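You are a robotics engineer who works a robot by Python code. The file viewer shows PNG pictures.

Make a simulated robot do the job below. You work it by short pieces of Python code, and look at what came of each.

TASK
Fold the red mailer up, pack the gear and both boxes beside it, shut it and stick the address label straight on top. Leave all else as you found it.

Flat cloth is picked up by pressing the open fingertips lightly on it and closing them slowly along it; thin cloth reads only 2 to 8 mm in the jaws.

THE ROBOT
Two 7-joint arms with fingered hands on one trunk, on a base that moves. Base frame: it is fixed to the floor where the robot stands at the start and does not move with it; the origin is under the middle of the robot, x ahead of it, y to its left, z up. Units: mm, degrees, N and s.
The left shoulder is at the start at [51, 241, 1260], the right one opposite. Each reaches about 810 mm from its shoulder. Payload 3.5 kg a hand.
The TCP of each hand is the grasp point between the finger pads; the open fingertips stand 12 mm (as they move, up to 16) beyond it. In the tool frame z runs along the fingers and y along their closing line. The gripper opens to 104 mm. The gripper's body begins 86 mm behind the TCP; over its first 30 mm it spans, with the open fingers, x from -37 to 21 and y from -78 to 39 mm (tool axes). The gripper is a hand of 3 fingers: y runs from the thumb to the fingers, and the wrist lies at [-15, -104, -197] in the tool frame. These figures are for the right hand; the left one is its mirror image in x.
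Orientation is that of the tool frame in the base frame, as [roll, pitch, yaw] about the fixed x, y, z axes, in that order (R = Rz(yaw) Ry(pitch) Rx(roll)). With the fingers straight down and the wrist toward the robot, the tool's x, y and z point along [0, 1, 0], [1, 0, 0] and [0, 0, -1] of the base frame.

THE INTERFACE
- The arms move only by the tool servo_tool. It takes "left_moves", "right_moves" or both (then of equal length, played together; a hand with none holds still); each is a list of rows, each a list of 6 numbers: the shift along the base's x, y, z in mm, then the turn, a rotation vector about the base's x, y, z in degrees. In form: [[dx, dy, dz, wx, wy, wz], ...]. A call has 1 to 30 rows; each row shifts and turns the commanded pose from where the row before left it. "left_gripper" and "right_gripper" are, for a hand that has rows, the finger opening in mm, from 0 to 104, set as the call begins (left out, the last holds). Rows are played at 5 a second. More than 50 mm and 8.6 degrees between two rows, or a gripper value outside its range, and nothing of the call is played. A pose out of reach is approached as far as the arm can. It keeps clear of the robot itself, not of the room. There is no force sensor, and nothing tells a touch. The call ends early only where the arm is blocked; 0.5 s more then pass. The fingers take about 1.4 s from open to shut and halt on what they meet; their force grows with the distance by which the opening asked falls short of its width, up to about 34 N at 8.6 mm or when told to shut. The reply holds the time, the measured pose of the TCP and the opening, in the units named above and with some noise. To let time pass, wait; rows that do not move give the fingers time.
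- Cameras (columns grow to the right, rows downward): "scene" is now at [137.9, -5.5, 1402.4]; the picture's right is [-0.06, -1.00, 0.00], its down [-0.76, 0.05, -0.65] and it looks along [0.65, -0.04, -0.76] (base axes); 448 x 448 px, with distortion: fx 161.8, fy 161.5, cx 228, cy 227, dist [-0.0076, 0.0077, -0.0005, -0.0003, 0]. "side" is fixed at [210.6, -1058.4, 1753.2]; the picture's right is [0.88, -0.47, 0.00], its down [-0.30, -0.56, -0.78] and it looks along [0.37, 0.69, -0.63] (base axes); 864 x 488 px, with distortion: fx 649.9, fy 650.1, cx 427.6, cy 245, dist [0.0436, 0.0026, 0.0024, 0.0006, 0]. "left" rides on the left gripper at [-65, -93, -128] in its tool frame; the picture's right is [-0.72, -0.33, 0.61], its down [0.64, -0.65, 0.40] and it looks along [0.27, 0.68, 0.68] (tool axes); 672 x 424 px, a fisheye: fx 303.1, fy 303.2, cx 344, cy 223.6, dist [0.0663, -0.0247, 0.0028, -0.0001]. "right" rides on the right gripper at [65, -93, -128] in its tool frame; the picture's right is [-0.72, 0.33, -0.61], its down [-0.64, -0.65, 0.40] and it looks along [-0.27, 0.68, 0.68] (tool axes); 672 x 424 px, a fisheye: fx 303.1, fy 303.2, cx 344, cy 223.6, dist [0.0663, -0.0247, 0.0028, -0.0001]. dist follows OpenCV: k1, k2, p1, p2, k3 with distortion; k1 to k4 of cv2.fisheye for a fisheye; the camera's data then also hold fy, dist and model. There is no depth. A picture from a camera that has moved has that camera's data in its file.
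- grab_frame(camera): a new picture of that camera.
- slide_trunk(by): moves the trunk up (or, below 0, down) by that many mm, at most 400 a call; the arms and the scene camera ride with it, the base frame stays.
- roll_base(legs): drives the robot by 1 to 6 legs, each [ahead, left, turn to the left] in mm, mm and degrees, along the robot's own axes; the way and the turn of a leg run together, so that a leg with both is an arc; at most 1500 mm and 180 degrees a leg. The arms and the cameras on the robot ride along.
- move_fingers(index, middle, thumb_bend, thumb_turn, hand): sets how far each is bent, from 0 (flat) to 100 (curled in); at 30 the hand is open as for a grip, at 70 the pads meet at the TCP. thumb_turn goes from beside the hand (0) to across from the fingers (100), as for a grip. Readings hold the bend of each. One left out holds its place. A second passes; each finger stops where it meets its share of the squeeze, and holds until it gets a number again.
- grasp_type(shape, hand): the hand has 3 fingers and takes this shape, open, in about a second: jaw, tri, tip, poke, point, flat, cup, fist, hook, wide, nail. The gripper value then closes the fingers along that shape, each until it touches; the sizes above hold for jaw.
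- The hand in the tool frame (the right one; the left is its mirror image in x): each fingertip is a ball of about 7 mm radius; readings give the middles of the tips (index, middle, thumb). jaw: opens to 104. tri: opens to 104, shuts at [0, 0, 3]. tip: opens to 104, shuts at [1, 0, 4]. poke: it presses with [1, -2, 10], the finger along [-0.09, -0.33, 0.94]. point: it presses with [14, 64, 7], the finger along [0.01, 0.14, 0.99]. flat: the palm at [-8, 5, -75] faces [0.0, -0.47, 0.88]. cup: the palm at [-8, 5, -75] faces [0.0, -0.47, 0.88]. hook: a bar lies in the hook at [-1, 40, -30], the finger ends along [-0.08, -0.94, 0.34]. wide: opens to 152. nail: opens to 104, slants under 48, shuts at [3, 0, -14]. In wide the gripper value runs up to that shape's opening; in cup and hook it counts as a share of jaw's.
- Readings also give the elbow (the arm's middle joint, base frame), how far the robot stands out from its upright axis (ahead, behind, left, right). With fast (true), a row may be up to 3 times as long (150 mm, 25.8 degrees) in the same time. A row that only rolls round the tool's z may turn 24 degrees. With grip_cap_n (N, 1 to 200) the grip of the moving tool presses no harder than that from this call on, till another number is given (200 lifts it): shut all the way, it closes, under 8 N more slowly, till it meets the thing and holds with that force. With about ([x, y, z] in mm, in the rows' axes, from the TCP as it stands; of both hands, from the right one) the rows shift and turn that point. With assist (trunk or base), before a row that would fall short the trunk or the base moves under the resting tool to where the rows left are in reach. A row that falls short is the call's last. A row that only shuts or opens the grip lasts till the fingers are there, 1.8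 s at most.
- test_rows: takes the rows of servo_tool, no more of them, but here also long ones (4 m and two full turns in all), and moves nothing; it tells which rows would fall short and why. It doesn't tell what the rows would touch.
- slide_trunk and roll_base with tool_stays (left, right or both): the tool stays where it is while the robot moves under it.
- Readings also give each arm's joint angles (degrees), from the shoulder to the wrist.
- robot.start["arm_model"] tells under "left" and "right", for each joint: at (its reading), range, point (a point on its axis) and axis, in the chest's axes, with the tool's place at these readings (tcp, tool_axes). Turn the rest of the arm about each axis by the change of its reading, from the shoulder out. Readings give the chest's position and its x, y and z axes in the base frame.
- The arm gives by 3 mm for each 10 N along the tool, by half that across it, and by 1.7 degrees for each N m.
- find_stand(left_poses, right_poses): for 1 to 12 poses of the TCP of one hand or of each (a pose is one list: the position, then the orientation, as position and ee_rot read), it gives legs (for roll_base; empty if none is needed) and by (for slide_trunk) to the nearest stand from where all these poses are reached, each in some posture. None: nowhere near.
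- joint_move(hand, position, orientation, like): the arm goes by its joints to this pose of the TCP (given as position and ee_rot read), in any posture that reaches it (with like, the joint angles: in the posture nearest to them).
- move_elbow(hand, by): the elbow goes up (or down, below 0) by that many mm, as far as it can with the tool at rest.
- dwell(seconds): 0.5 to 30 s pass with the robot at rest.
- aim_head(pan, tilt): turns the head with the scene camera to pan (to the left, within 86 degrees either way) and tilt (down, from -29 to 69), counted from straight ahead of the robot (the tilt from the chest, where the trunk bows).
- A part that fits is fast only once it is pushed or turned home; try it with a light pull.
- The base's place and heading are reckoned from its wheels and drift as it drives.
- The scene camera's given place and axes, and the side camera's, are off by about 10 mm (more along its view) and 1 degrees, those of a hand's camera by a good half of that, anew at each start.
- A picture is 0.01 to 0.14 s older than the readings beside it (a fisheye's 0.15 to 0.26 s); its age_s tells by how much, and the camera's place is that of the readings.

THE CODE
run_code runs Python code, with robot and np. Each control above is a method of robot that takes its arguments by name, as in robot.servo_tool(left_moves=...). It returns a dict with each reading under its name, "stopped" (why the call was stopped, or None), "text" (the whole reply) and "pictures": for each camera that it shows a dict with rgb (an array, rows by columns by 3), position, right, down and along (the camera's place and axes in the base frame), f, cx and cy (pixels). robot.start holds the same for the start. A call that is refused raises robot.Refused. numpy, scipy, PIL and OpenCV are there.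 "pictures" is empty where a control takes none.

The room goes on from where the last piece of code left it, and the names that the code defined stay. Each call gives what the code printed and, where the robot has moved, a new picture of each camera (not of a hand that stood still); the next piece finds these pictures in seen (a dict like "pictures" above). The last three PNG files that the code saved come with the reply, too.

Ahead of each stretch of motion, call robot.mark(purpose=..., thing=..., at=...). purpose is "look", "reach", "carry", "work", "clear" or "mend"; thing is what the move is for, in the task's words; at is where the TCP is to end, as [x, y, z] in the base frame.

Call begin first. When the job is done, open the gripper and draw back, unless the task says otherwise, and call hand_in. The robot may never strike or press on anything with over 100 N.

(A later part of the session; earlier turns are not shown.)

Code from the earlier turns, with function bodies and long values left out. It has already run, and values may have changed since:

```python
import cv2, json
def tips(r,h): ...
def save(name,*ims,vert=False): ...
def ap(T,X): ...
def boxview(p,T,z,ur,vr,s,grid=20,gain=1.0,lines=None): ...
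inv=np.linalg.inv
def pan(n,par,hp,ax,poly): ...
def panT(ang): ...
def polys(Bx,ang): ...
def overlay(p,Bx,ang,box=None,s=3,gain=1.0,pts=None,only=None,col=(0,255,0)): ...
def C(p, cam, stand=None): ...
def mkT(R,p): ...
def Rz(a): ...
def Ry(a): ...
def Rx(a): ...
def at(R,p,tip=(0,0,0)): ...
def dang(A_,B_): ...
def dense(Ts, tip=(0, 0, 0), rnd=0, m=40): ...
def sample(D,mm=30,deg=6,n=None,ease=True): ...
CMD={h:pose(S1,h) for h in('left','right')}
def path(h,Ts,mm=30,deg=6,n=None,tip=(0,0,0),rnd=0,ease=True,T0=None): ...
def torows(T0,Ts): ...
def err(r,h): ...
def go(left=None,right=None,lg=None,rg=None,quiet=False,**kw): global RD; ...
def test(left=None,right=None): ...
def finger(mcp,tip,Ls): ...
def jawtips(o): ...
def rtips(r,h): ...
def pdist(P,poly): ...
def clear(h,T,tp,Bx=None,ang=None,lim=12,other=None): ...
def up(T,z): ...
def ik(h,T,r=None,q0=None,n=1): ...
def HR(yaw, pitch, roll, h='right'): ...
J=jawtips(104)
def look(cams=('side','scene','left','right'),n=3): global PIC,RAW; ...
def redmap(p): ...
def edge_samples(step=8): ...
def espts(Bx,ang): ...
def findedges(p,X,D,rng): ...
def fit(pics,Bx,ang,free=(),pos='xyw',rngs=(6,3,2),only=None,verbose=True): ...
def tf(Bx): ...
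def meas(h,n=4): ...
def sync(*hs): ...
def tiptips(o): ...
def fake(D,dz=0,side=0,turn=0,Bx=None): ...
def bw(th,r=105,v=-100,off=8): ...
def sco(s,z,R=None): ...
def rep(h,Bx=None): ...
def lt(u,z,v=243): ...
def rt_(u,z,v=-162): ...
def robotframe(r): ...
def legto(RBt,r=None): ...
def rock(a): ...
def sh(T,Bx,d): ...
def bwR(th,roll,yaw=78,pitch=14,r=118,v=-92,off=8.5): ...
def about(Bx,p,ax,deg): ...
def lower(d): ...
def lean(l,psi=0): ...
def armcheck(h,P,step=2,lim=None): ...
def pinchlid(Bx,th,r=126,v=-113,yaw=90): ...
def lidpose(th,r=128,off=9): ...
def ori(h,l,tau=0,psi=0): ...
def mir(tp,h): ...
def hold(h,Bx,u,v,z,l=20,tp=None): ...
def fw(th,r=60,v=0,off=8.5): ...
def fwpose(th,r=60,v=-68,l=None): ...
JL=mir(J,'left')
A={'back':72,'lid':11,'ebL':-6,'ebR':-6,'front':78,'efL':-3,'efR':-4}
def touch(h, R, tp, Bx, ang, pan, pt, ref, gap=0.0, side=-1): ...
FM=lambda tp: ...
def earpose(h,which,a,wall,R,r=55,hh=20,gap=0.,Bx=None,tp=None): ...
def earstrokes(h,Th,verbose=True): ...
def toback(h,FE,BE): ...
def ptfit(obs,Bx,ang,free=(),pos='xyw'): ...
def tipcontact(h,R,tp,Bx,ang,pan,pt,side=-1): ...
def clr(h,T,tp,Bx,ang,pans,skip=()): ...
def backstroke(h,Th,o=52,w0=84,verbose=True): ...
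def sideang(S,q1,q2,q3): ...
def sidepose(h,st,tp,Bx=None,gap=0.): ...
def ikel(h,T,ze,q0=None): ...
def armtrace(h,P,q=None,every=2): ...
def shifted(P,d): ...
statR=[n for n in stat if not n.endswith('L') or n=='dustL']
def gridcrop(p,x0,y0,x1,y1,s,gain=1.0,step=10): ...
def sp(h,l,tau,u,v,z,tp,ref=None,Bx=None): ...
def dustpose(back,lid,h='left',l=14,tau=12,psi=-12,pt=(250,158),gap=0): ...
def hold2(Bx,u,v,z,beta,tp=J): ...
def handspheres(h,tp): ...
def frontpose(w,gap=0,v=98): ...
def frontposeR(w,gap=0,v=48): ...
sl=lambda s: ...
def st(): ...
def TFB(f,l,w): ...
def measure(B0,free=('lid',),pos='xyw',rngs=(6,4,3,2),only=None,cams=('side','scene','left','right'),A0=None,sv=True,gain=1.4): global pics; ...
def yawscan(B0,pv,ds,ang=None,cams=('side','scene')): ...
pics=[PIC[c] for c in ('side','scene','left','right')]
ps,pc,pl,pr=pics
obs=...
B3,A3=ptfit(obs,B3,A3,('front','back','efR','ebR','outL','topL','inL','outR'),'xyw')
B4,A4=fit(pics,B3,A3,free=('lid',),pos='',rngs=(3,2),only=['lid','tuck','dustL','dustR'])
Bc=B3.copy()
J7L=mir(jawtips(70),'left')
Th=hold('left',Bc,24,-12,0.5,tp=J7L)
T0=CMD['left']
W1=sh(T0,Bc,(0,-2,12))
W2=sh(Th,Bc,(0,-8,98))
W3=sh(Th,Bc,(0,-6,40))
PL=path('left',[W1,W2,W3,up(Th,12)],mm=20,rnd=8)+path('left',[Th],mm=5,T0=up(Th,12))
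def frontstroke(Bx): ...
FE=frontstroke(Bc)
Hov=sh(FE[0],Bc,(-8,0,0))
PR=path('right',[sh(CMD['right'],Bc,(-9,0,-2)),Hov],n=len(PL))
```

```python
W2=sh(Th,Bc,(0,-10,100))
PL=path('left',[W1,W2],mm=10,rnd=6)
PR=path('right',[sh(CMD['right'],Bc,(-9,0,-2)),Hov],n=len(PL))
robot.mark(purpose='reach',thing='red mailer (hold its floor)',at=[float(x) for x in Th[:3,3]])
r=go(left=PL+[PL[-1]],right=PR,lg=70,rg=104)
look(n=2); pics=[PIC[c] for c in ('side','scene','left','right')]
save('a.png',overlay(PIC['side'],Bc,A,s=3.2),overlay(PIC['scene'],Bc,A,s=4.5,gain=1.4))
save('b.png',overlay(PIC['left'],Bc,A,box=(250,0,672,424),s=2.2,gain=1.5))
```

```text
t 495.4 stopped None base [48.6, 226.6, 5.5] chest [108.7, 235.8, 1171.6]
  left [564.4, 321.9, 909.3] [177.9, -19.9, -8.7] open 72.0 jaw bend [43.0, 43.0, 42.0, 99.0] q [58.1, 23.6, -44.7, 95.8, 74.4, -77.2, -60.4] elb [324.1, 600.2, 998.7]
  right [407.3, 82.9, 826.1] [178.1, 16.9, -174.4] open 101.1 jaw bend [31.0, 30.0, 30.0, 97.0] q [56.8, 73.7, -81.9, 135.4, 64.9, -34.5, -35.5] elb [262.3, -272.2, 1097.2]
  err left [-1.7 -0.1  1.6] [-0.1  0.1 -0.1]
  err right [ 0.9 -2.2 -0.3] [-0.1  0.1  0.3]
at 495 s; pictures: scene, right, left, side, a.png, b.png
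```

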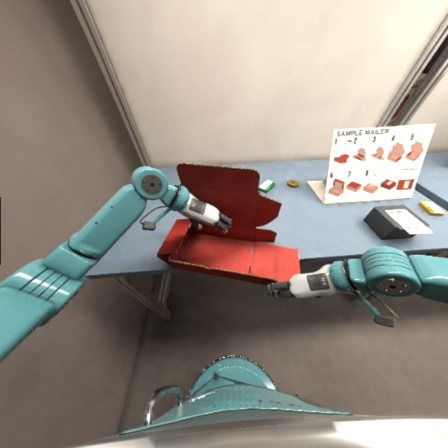

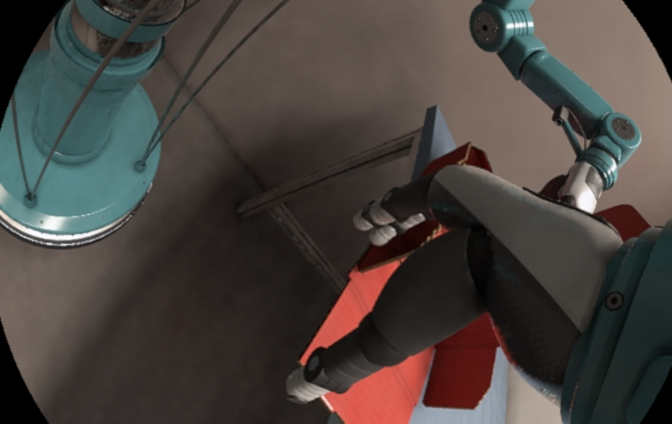

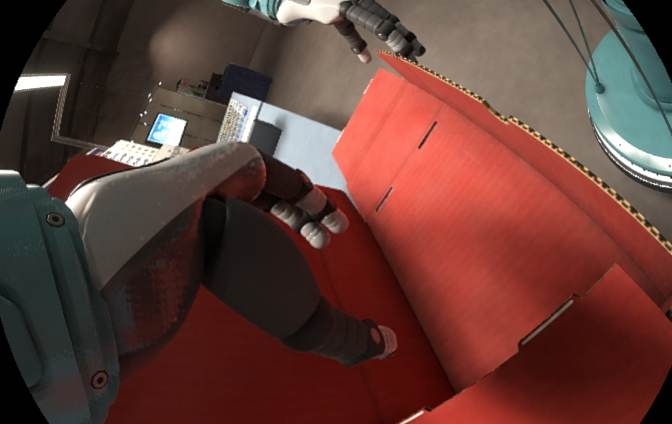

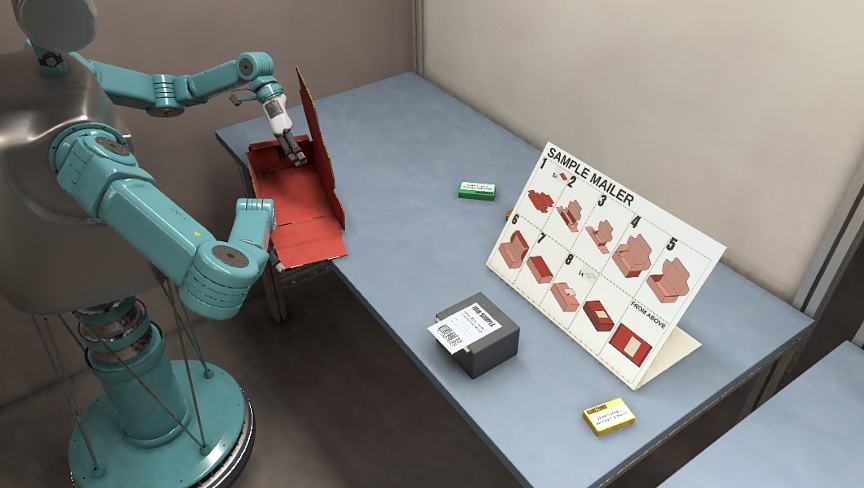

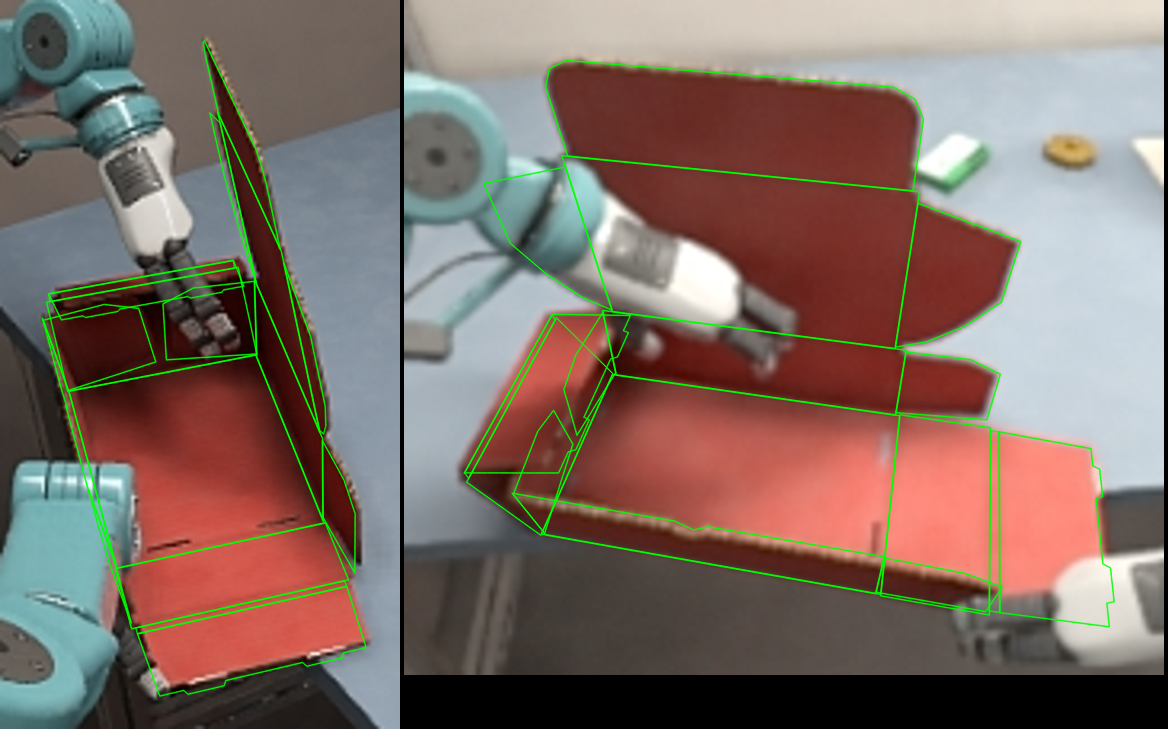

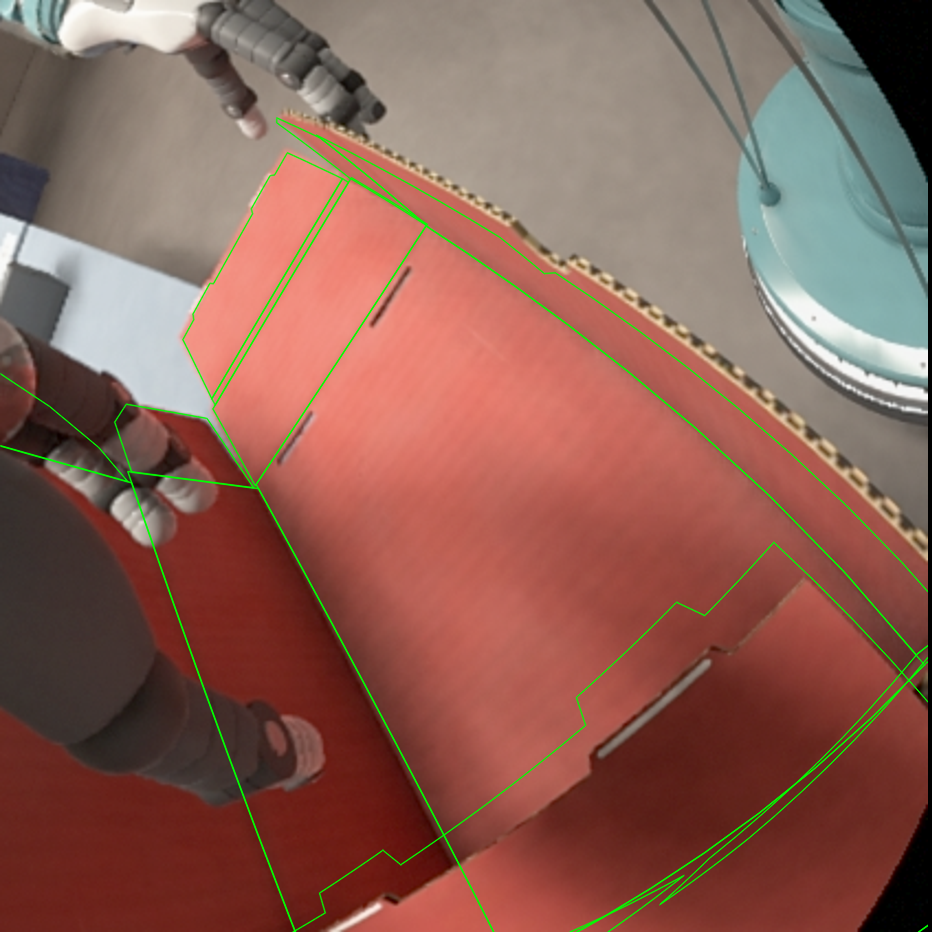

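```python
A.update(front=81,topL=22,inL=78)
Th=hold('left',Bc,24,-18,0.0,tp=J7L)
PL=path('left',[sh(Th,Bc,(0,-4,45)),up(Th,13)],mm=22,rnd=8)+path('left',[Th],mm=5,T0=up(Th,13))+[Th]
r=go(left=PL); print(ap(inv(Bc),tips(RD,'left')).round(1),r['left_fingertips'])
B3,A3=measure(Bc,free=('front','lid'),rngs=(3,2),only=statR+['front','efR','ebR'])
```

```text
t 497.9 stopped None base [48.6, 226.6, 5.5] chest [107.9, 236.3, 1171.2]
  left [564.4, 324.9, 816.0] [178.2, -20.1, -8.7] open 65.0 jaw bend [44.0, 45.0, 45.0, 100.0] q [49.9, 22.9, -47.3, 87.9, 71.3, -67.9, -71.3] elb [300.9, 594.4, 969.1]
  err left [-2.3 -1.1  8.8] [ 0.1 -0.1  0. ]
  err right [ 0.9 -1.1  0. ] [-0.1  0.1  0.3]
[[ 24.5 -19.2   8.4]
 [ 37.3 -16.4  14.1]
 [ 30.   63.    9.2]] [[-3.7, 41.4, 4.6], [10.3, 38.7, 3.6], [1.7, -40.8, 3.2]]
fit {'x': np.float64(0.8), 'y': np.float64(2.1), 'w': np.float64(0.0), 'front': np.float64(1.7), 'lid': np.float64(0.2)} sd [0.3 0.5 0.1 0.9 0.2] n [229, 219, 27, 76] med 0.64 {'back': 84, 'lid': np.float64(9.9), 'ebL': 86, 'ebR': -5, 'front': np.float64(82.7), 'efL': 86, 'outL': 61, 'topL': 22, 'inL': 78}
(array([568.4, 243.2, 803.2]), array([  0. ,   0. , -15.5]))
at 498 s; pictures: scene, left, side, a.png
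```

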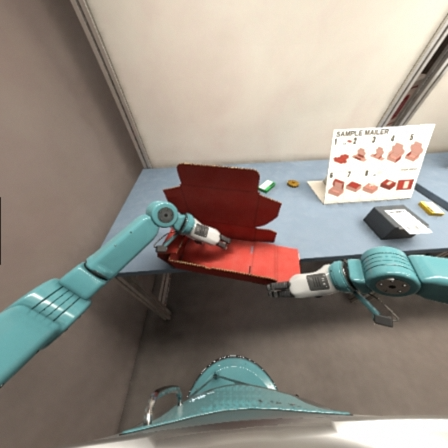

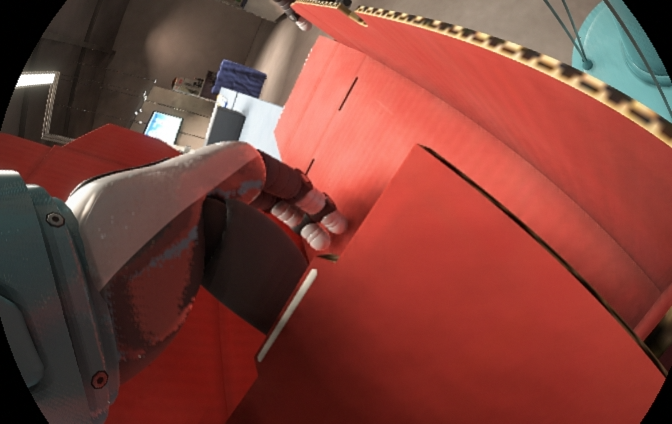

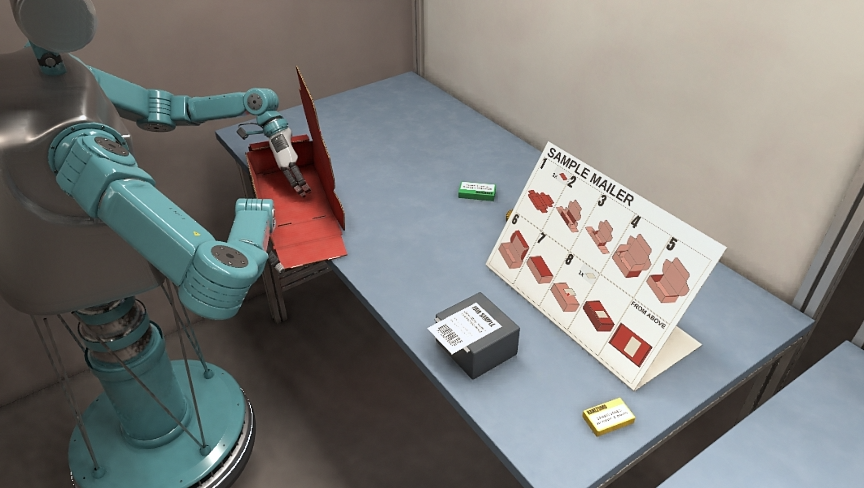

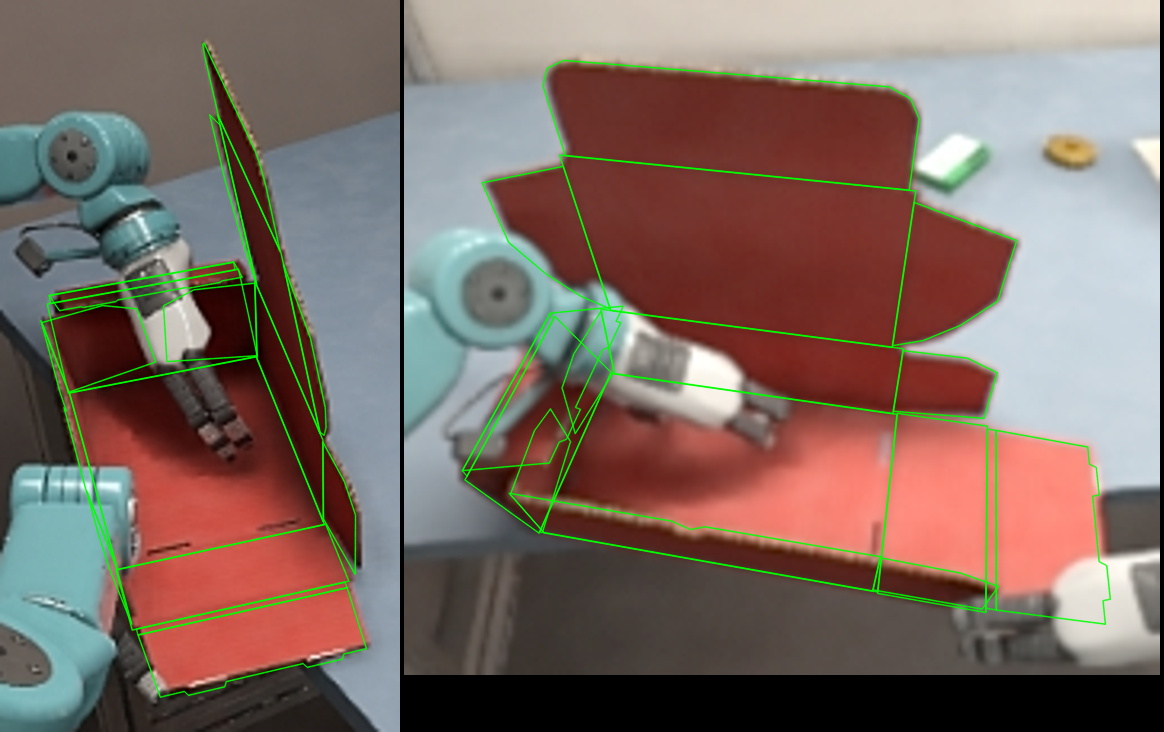

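```python
Bc=TFB(567.7,242.3,-15.5); FE=frontstroke(Bc)
P=path('right',FE,mm=13,deg=4,tip=FM(J),rnd=6)
robot.mark(purpose='work',thing='red mailer (right front ear)',at=[float(x) for x in FE[-1][:3,3]])
r=go(right=P+[P[-1]]); print(len(P),r['right_fingertips'])
B3,A3=measure(Bc,free=('lid',),rngs=(4,3,2),only=statR+['ebR'],A0={**A,'efR':133,'front':78})
save('b.png',overlay(PIC['right'],B3,A3,box=(200,100,560,424),s=2.6,gain=1.5))
```

```text
t 501.4 stopped None base [48.6, 226.6, 5.5] chest [107.9, 236.2, 1171.2]
  right [475.6, 161.5, 835.7] [172.2, 19.7, 171.7] open 101.0 jaw bend [31.0, 30.0, 30.0, 97.0] q [53.8, 55.9, -73.5, 127.9, 44.3, -40.9, -9.2] elb [314.2, -220.8, 1036.0]
  err left [-0.4 -2.2  7.9] [-0.   0.  -0.3]
  err right [-0.7 -0.6 -0.3] [-0.1  0.3  0.3]
12 [[5.8, 59.9, 1.9], [-11.9, 58.4, 3.7], [0.6, -59.8, 1.9]]
fit {'x': np.float64(0.5), 'y': np.float64(-3.3), 'w': np.float64(0.1), 'lid': np.float64(0.2)} sd [0.2 0.5 0.1 0.2] n [200, 182, 27, 87] med 0.8 {'back': 84, 'lid': np.float64(9.9), 'ebL': 86, 'ebR': -5, 'front': 78, 'efL': 86, 'efR': 133, 'outL': 61, 'topL': 22, 'inL': 78}
(array([567.3, 239. , 803.2]), array([  0.  ,   0.  , -15.42]))
at 501 s; pictures: scene, right, left, side, a.png, b.png
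```

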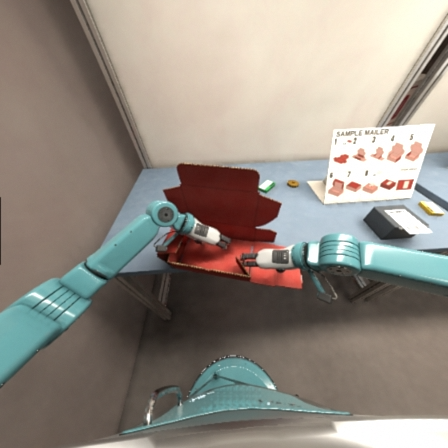

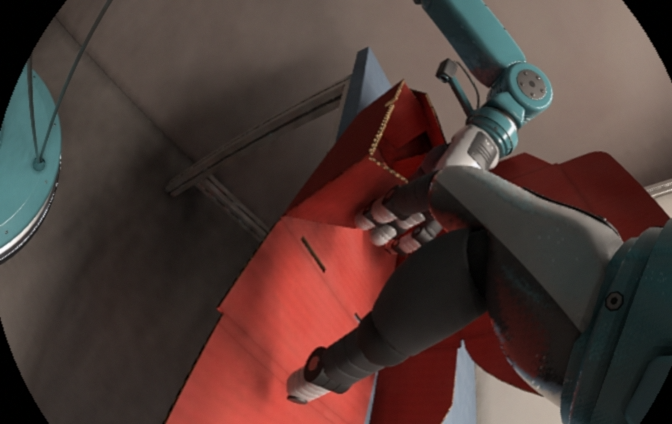

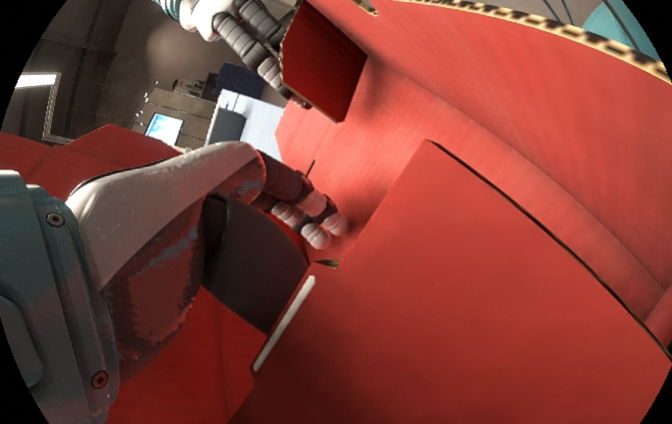

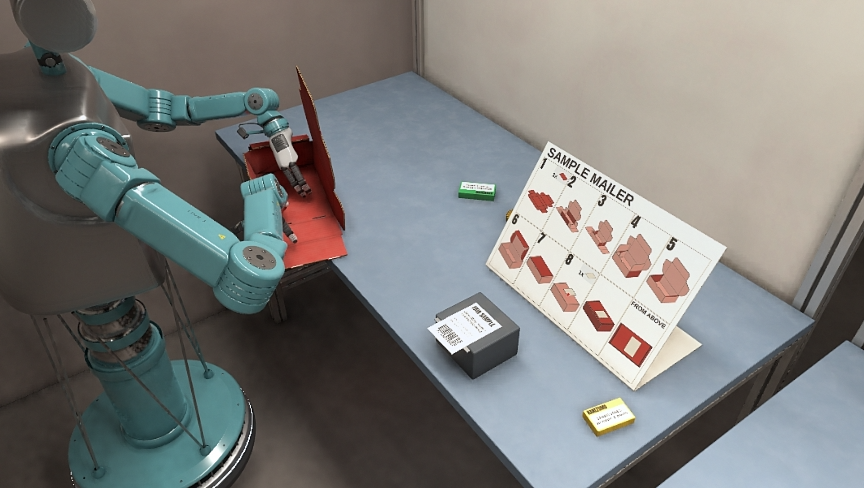

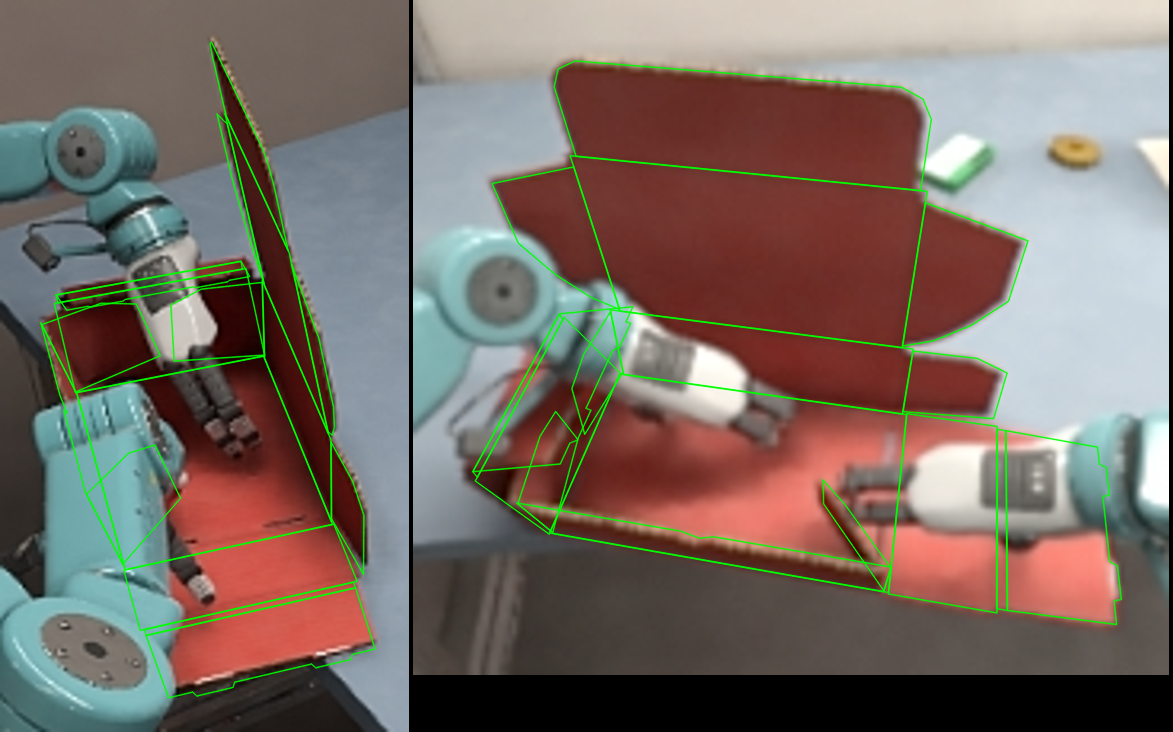

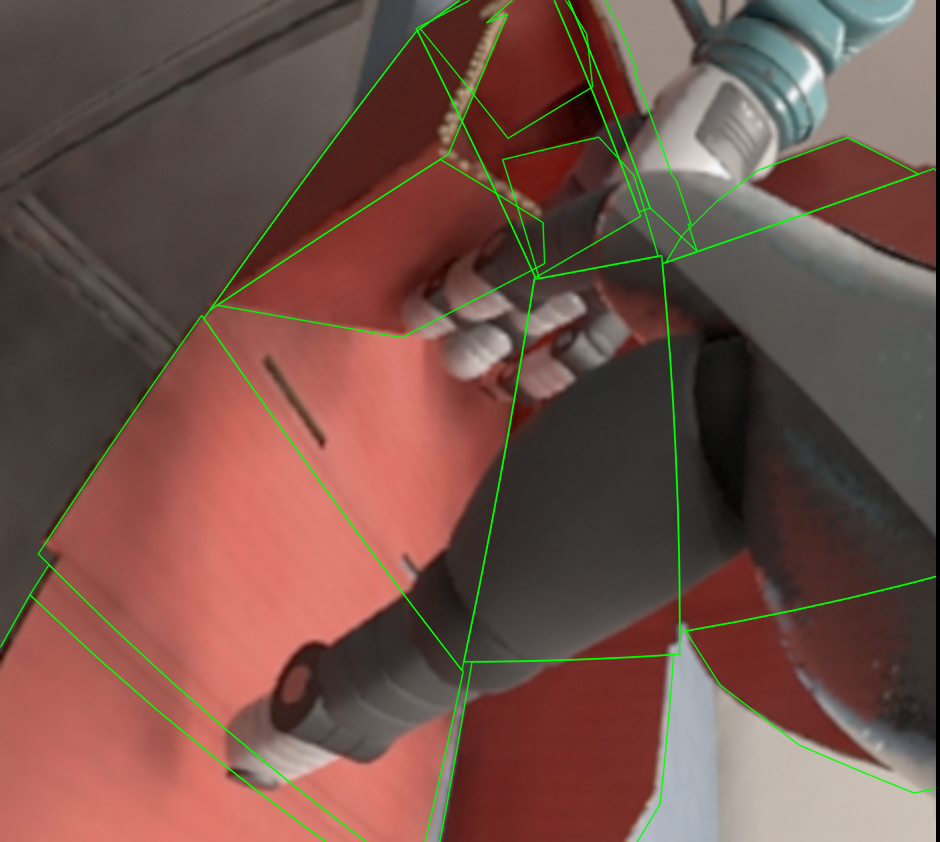

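```python
look(cams=('right',),n=8); pr=PIC['right']
im=boxview(pr,B3,0,(-85,-5),(-225,-105),8,grid=0)
g=im.astype(float).mean(2); g=(g-cv2.GaussianBlur(g,(0,0),25)); 
save('a.png',im,vert=True)
vs=np.arange(-105,-225,-1/8.)[:g.shape[1]]
import matplotlib; matplotlib.use('Agg'); import matplotlib.pyplot as plt
fig,ax=plt.subplots(2,1,figsize=(11,6))
rows=lambda a,b: slice(int((-5-b)*8),int((-5-a)*8))
G=im.astype(float)[...,0]
ax[0].plot(vs,G[rows(-52,-32)].mean(0)); ax[0].plot(vs,G[rows(-72,-62)].mean(0)); ax[0].set_xlim(-108,-135); ax[0].grid()
ax[1].plot(vs,G[rows(-70,-45)].mean(0)); ax[1].set_xlim(-190,-218); ax[1].grid()
fig.savefig('b.png')
print(ap(inv(B3),np.array([pr['position']])).round())
```

```text
Traceback (most recent call last):
  File "code191", line 6, in <module>
    import matplotlib; matplotlib.use('Agg'); import matplotlib.pyplot as plt
    ^^^^^^^^^^^^^^^^^
ModuleNotFoundError: No module named 'matplotlib'
at 501 s; pictures: a.png
```

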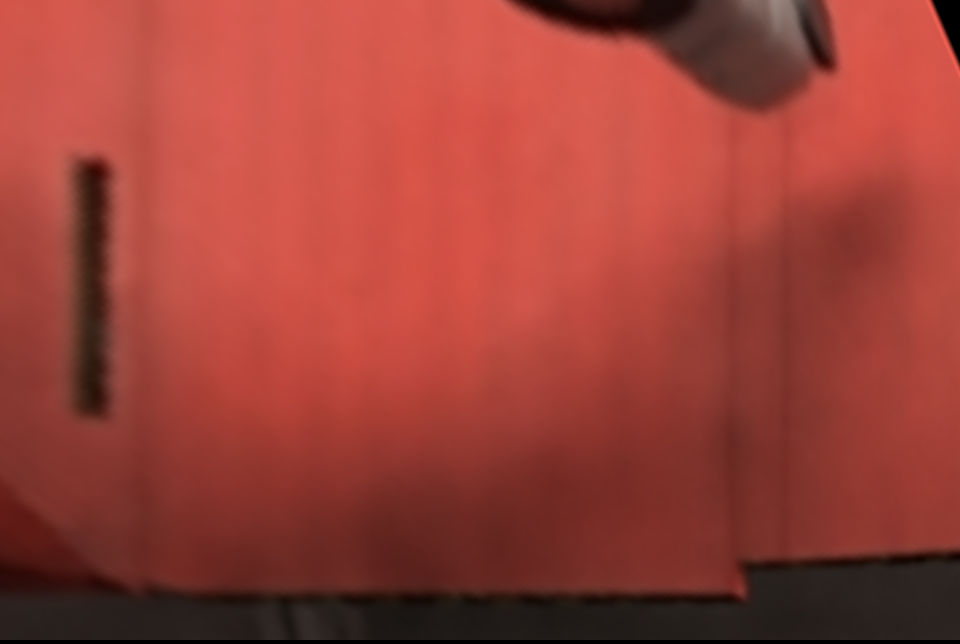

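```python
look(n=6); pics=[PIC[c] for c in ('side','scene','left','right')]; ps,pc,pl,pr=pics
save('a.png',gridcrop(pr,390,70,460,160,10,gain=2.0),gridcrop(pc,150,235,180,270,18,gain=2.0))
```

```text
at 501 s; pictures: a.png
```

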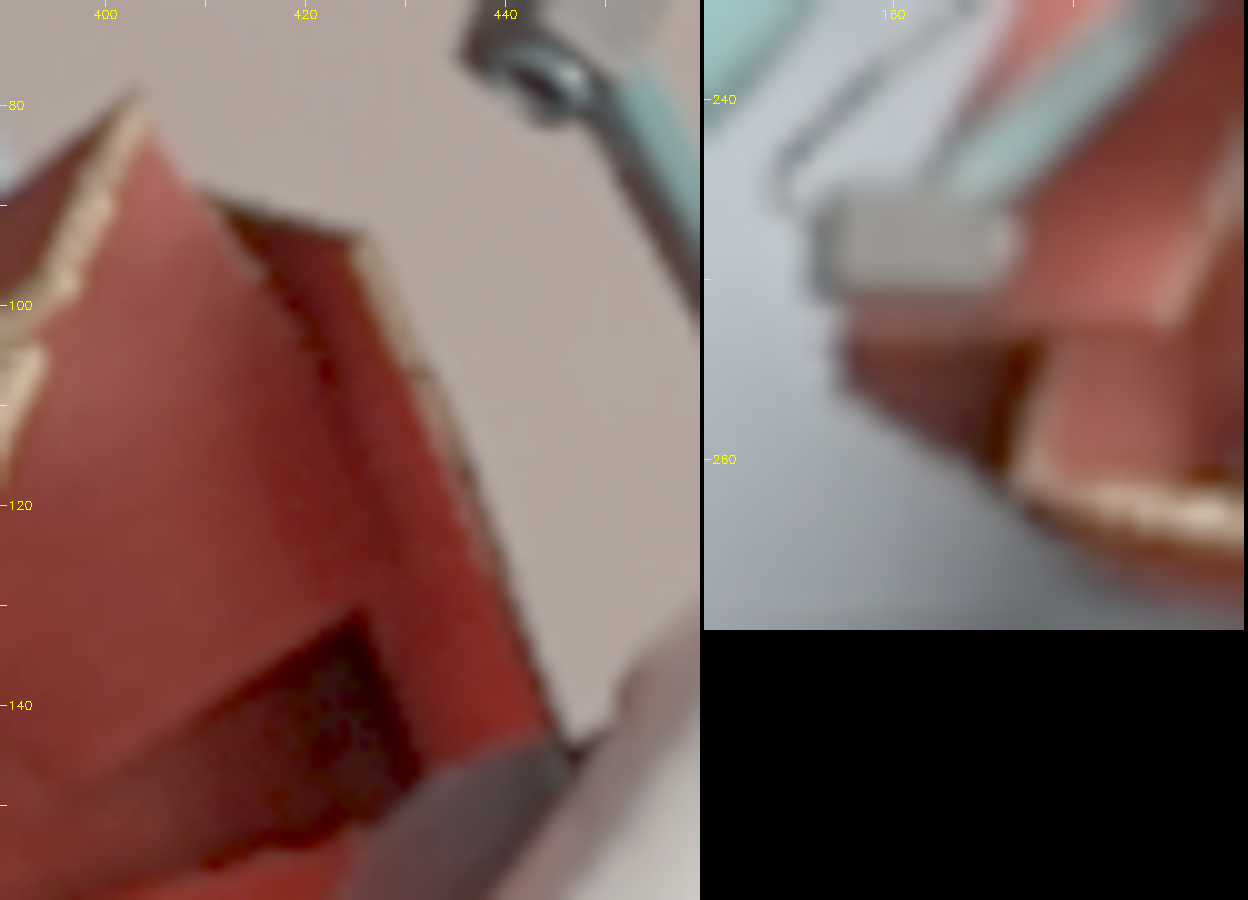

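```python
Bc=TFB(567.5,241.8,-15.5); A.update(front=78,efR=80)
BE,J5R=backstroke('right',Th,52,84,verbose=False)
for a,T in zip((0,20,40,60,80,100,115,134),BE): print(a,ap(inv(Bc)@T,J5R).round().tolist(),clear('right',T,J5R,Bc,{**A,'ebR':a},lim=8,other=(Th,J7L)))
W=[FE[6],FE[5],FE[4],Bc@at(ori('right',14,6,-6),(-8,-170,40),FM(J)),Bc@at(ori('right',0,4,-18),(50,-222,36),FM(J5R)),sh(BE[0],Bc,(4,-44,8)),sh(BE[0],Bc,(12,-22,4)),sh(BE[0],Bc,(9,-2,0))]
P1=path('right',W[:4],mm=22,deg=6,rnd=6,ease=False)
P2=path('right',W[4:],mm=22,deg=6,rnd=10,T0=W[3],tip=FM(J5R))
for T in P1: print('1',ap(inv(Bc)@T,J).round().tolist(),clear('right',T,J,Bc,A,lim=8))
for T in P2: print('2',ap(inv(Bc)@T,J5R).round().tolist(),clear('right',T,J5R,Bc,A,lim=8),clear('right',T,J,Bc,A,lim=4))
armtrace('right',P1+P2+BE,every=4)
print(robot.test_rows(right_moves=torows(CMD['right'],P1+P2+BE))['text'][:200])
```

```text
0 [[88.0, -179.0, 22.0], [103.0, -186.0, 15.0], [65.0, -241.0, 20.0]] {'ebR': (0, 'index3')}
20 [[67.0, -181.0, 23.0], [82.0, -186.0, 17.0], [46.0, -244.0, 20.0]] {'ebR': (-1, 'index3')}
40 [[47.0, -176.0, 25.0], [63.0, -181.0, 20.0], [30.0, -240.0, 19.0]] {'ebR': (-2, 'index2')}
60 [[32.0, -167.0, 27.0], [48.0, -170.0, 24.0], [22.0, -232.0, 17.0]] {'ebR': (-1, 'index1')}
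80 [[19.0, -148.0, 32.0], [36.0, -150.0, 32.0], [17.0, -213.0, 18.0]] {'ebR': (0, 'index2')}
100 [[16.0, -130.0, 37.0], [33.0, -130.0, 38.0], [21.0, -194.0, 21.0]] {'ebR': (0, 'middle2')}
115 [[18.0, -115.0, 39.0], [35.0, -115.0, 42.0], [27.0, -179.0, 24.0]] {'ebR': (-2, 'middle2')}
134 [[27.0, -96.0, 39.0], [43.0, -95.0, 42.0], [36.0, -160.0, 25.0]] {'ebR': (-4, 'middle2')}
1 [[-35.0, -114.0, 34.0], [-19.0, -113.0, 39.0], [-25.0, -230.0, 22.0]] {'efR': (-10, 'index1')}
1 [[-35.0, -135.0, 32.0], [-18.0, -133.0, 37.0], [-24.0, -251.0, 22.0]] {'efR': (-9, 'middle2')}
1 [[-28.0, -154.0, 34.0], [-12.0, -153.0, 38.0], [-23.0, -271.0, 25.0]] {'efR': (7, 'middle2')}
1 [[-16.0, -170.0, 38.0], [0.0, -170.0, 42.0], [-20.0, -287.0, 29.0]] {}
2 [[-8.0, -200.0, 36.0], [9.0, -201.0, 38.0], [-10.0, -266.0, 31.0]] {} {}
2 [[10.0, -207.0, 36.0], [27.0, -210.0, 37.0], [3.0, -273.0, 32.0]] {} {}
2 [[28.0, -214.0, 36.0], [45.0, -218.0, 36.0], [17.0, -280.0, 32.0]] {} {}
2 [[45.0, -220.0, 36.0], [61.0, -225.0, 35.0], [30.0, -284.0, 32.0]] {} {}
2 [[58.0, -221.0, 34.0], [74.0, -226.0, 31.0], [41.0, -285.0, 31.0]] {} {'ebR': (-5, 'middle2')}
2 [[71.0, -222.0, 32.0], [87.0, -228.0, 28.0], [51.0, -285.0, 30.0]] {} {'ebR': (-1, 'index3')}
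2 [[84.0, -223.0, 31.0], [99.0, -229.0, 25.0], [62.0, -285.0, 29.0]] {} {'ebR': (0, 'index3')}
2 [[97.0, -211.0, 27.0], [111.0, -218.0, 21.0], [73.0, -273.0, 26.0]] {'ebR': (8, 'index2')} {}
2 [[99.0, -191.0, 24.0], [113.0, -198.0, 17.0], [75.0, -253.0, 22.0]] {'ebR': (4, 'index3')} {}
2 [[97.0, -181.0, 22.0], [112.0, -188.0, 15.0], [74.0, -243.0, 20.0]] {'ebR': (4, 'index3')} {}
0 elb [ 274. -268. 1050.] wr [ 414.  -29. 1011.] q [ 54.  60. -74. 128.  47. -38. -12.] 0.0
4 elb [ 250. -292. 1084.] wr [ 429.  -86. 1025.] q [ 58.  69. -73. 125.  65. -36. -16.] 0.0
8 elb [ 280. -277. 1078.] wr [ 513. -132. 1027.] q [ 62.  62. -70. 103.  93. -46. -24.] 0.0
12 elb [ 331. -234. 1056.] wr [ 587. -130. 1008.] q [ 65.  49. -68.  81. 104. -56. -27.] 0.0
16 elb [ 303. -254. 1056.] wr [ 536. -107. 1004.] q [ 61.  55. -69.  97.  99. -47. -26.] 0.0
20 elb [ 304. -247. 1042.] wr [ 498.  -50. 1002.] q [ 58.  53. -70. 108.  86. -35. -41.] 0.0
21 elb [ 316. -235. 1036.] wr [ 506.  -32. 1002.] q [ 59.  49. -70. 106.  81. -35. -39.] 0.0
every row is in reach
right fingertips at the last pose, as now bent (base frame): [[550.0, 232.0, 850.0], [566.0, 230.0, 851.0], [545.0, 117.0, 821.0]]
at 501 s; pictures: scene, side
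```

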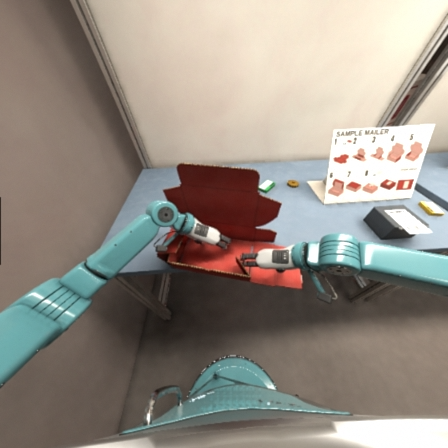

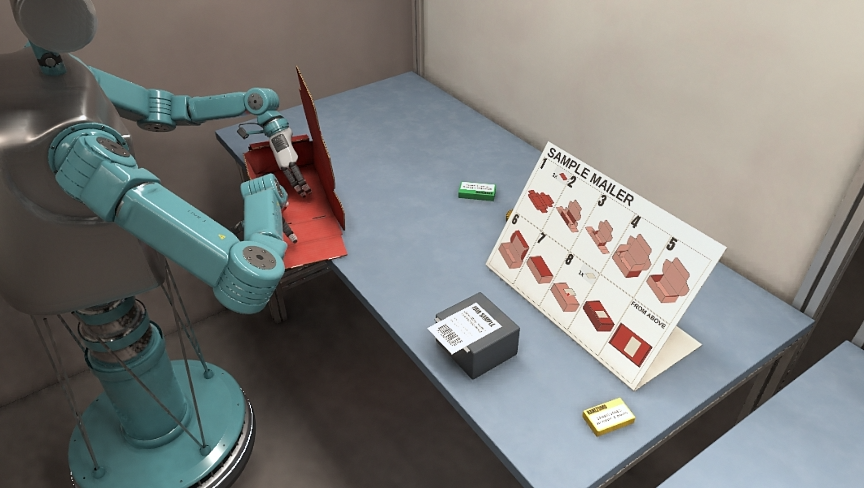

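```python
Wa=[sh(FE[-1],Bc,(0,-6,0)),Bc@at(ori('right',19,7,0),(-24,-145,34),FM(J5R)),Bc@at(ori('right',12,6,-8),(2,-192,38),FM(J5R))]+W[4:]
P1=path('right',Wa[:2],mm=8,deg=6,rnd=3,ease=False)
P2=path('right',Wa[2:],mm=20,deg=6,rnd=10,T0=Wa[1],tip=FM(J5R))
for T in P1+P2: print(ap(inv(Bc)@T,J5R).round().tolist(),clear('right',T,J5R,Bc,A,lim=4))
robot.mark(purpose='reach',thing='red mailer (right back ear)',at=[float(x) for x in P2[-1][:3,3]])
r=go(right=P1+P2,rg=52)
B3,A3=measure(Bc,free=('lid','back'),rngs=(4,3,2),only=statR+['ebR'])
print(ap(inv(B3),tips(RD,'right')).round(1))
save('b.png',overlay(PIC['right'],B3,A3,box=(200,100,560,424),s=2.6,gain=1.5))
```

```text
[[-41.0, -126.0, 32.0], [-25.0, -126.0, 37.0], [-33.0, -192.0, 26.0]] {'efR': (-6, 'index1')}
[[-38.0, -133.0, 32.0], [-22.0, -132.0, 37.0], [-30.0, -199.0, 26.0]] {'efR': (-9, 'index1')}
[[-35.0, -139.0, 32.0], [-19.0, -138.0, 37.0], [-27.0, -205.0, 27.0]] {'efR': (-8, 'index1')}
[[-32.0, -145.0, 32.0], [-16.0, -145.0, 36.0], [-24.0, -211.0, 27.0]] {'efR': (-9, 'middle2')}
[[-26.0, -156.0, 33.0], [-10.0, -156.0, 37.0], [-21.0, -222.0, 28.0]] {'efR': (-2, 'middle2')}
[[-17.0, -173.0, 35.0], [-0.0, -174.0, 38.0], [-15.0, -239.0, 30.0]] {}
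[[-6.0, -190.0, 36.0], [11.0, -192.0, 39.0], [-8.0, -256.0, 32.0]] {}
[[11.0, -202.0, 36.0], [28.0, -204.0, 38.0], [4.0, -268.0, 32.0]] {}
[[29.0, -212.0, 36.0], [45.0, -216.0, 37.0], [17.0, -277.0, 32.0]] {}
[[45.0, -220.0, 36.0], [62.0, -224.0, 35.0], [30.0, -284.0, 32.0]] {}
[[59.0, -221.0, 34.0], [75.0, -226.0, 31.0], [41.0, -285.0, 31.0]] {}
[[72.0, -222.0, 32.0], [88.0, -228.0, 28.0], [52.0, -285.0, 30.0]] {}
[[86.0, -223.0, 30.0], [101.0, -229.0, 25.0], [63.0, -285.0, 29.0]] {}
[[97.0, -209.0, 27.0], [112.0, -216.0, 21.0], [73.0, -272.0, 26.0]] {}
[[99.0, -191.0, 23.0], [113.0, -197.0, 17.0], [75.0, -253.0, 22.0]] {'ebR': (4, 'index3')}
[[97.0, -181.0, 22.0], [112.0, -188.0, 15.0], [74.0, -243.0, 20.0]] {'ebR': (4, 'index3')}
t 505.0 stopped None base [48.6, 226.5, 5.5] chest [107.5, 235.2, 1173.3]
  right [592.0, 81.8, 825.6] [-179.9, -20.1, 145.4] open 51.2 jaw bend [51.0, 50.0, 50.0, 100.0] q [66.2, 47.7, -70.1, 80.1, 104.3, -54.7, -26.8] elb [365.0, -189.1, 1056.3]
  err left [-0.3 -2.1  7.8] [-0.   0.  -0.2]
  err right [ 1.5 -0.8 -0.4] [-0.   0.1  0.1]
fit {'x': np.float64(0.3), 'y': np.float64(3.2), 'w': np.float64(0.1), 'lid': np.float64(1.8), 'back': np.float64(-1.2)} sd [0.5 0.3 0.1 0.6 0.5] n [185, 169, 23, 60] med 0.59 {'back': np.float64(82.8), 'lid': np.float64(11.5), 'ebL': 86, 'ebR': -5, 'front': 78, 'efL': 86, 'efR': 80, 'outL': 61, 'topL': 22, 'inL': 78}
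(array([568.6, 244.8, 803.2]), array([  0. ,   0. , -15.4]))
[[  97.7 -184.3   20.1]
 [ 112.4 -191.6   16.4]
 [  74.9 -247.5   19.8]]
at 505 s; pictures: scene, right, side, a.png, b.png
```

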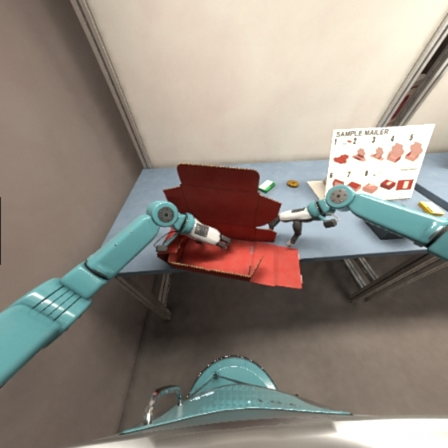

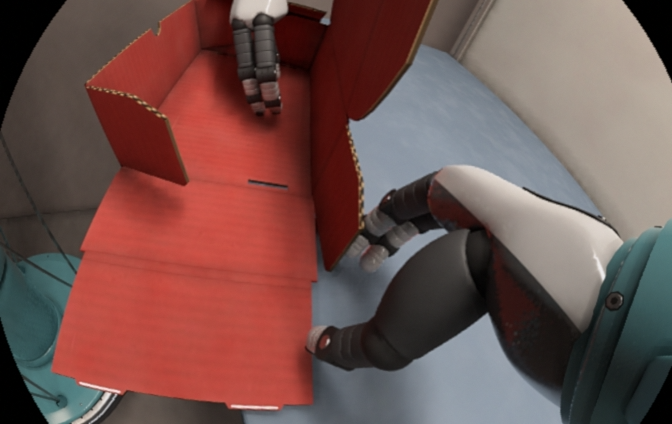

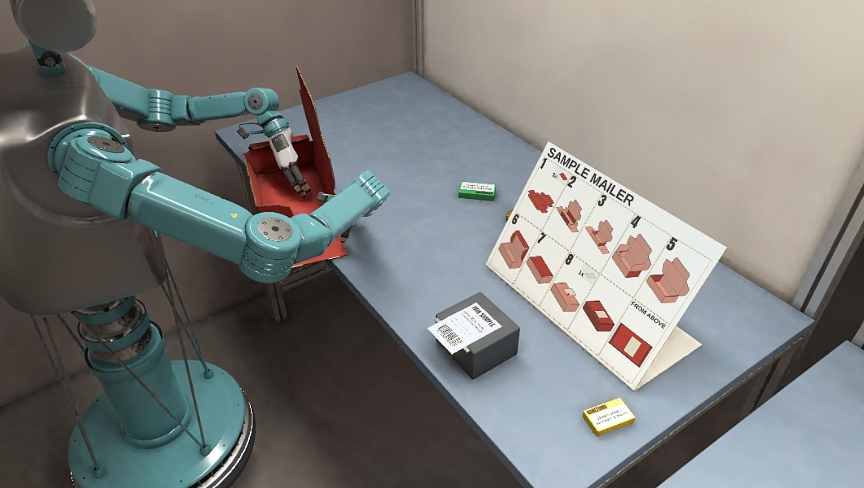

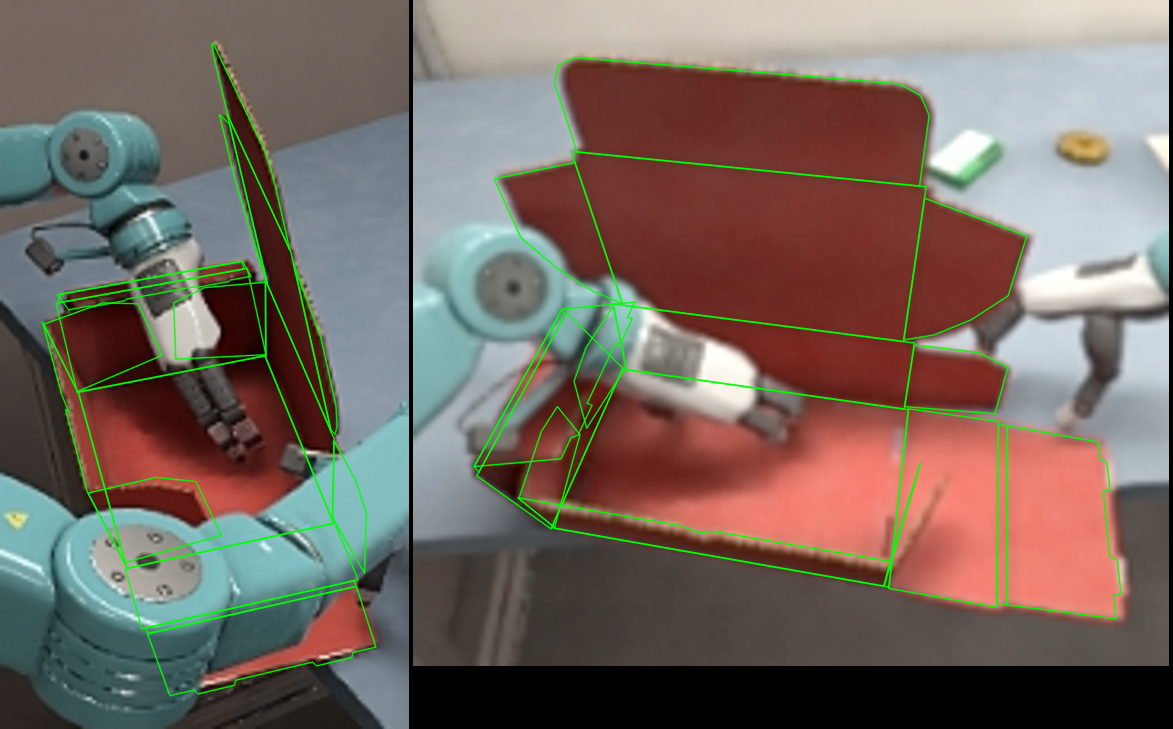

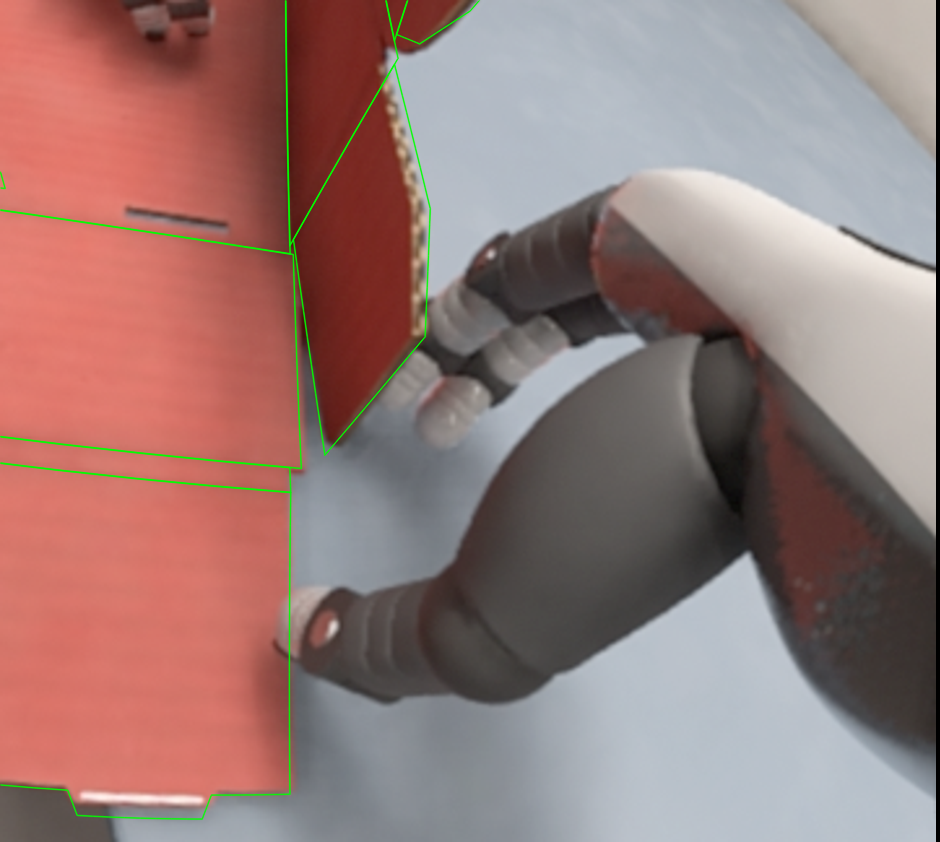

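```python
Bc=TFB(568,243,-15.45); A.update(efR=65,front=77)
BE,J5R=backstroke('right',Th,52,84,verbose=False)
P=path('right',BE,mm=12,deg=4,tip=FM(J5R),rnd=6)
print([clear('right',T,J5R,Bc,{**A,'ebR':200},lim=8,other=(Th,J7L)) for T in P])
robot.mark(purpose='work',thing='red mailer (right back ear)',at=[float(x) for x in BE[-1][:3,3]])
r=go(right=P+[P[-1]])
B3,A3=measure(Bc,free=('lid','back'),rngs=(4,3,2),only=statR,A0={**A,'ebR':133,'back':80})
print(ap(inv(B3),tips(RD,'right')).round(1))
save('b.png',overlay(PIC['right'],B3,A3,box=(100,50,500,424),s=2.4,gain=1.5))
```

```text
[{}, {}, {}, {}, {}, {}, {}, {}, {}, {}, {}, {}, {}, {}, {}, {}]
t 508.5 stopped None base [48.6, 226.6, 5.5] chest [107.6, 235.1, 1172.9]
  right [549.7, 175.8, 839.2] [165.0, 11.9, 171.7] open 51.7 jaw bend [50.0, 50.0, 50.0, 100.0] q [60.3, 49.4, -71.9, 105.7, 82.9, -34.2, -39.6] elb [348.1, -193.8, 1041.9]
  err left [-0.2 -2.2  7.8] [-0.1  0.  -0.3]
  err right [ 0.6 -0.5  0.4] [0.  0.1 0.3]
fit {'x': np.float64(1.1), 'y': np.float64(-0.4), 'w': np.float64(0.5), 'lid': np.float64(0.8), 'back': np.float64(-2.5)} sd [0.5 0.6 0.1 0.8 0.6] n [195, 173, 11, 70] med 0.69 {'back': np.float64(77.5), 'lid': np.float64(10.5), 'ebL': 86, 'ebR': 133, 'front': 77, 'efL': 86, 'efR': 65, 'outL': 61, 'topL': 22, 'inL': 78}
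(array([568.9, 242.3, 803.2]), array([  0.  ,   0.  , -14.94]))
[[  24.2  -95.5   38.9]
 [  41.9  -96.4   42.3]
 [  34.9 -161.1   25. ]]
at 509 s; pictures: scene, right, side, a.png, b.png
```

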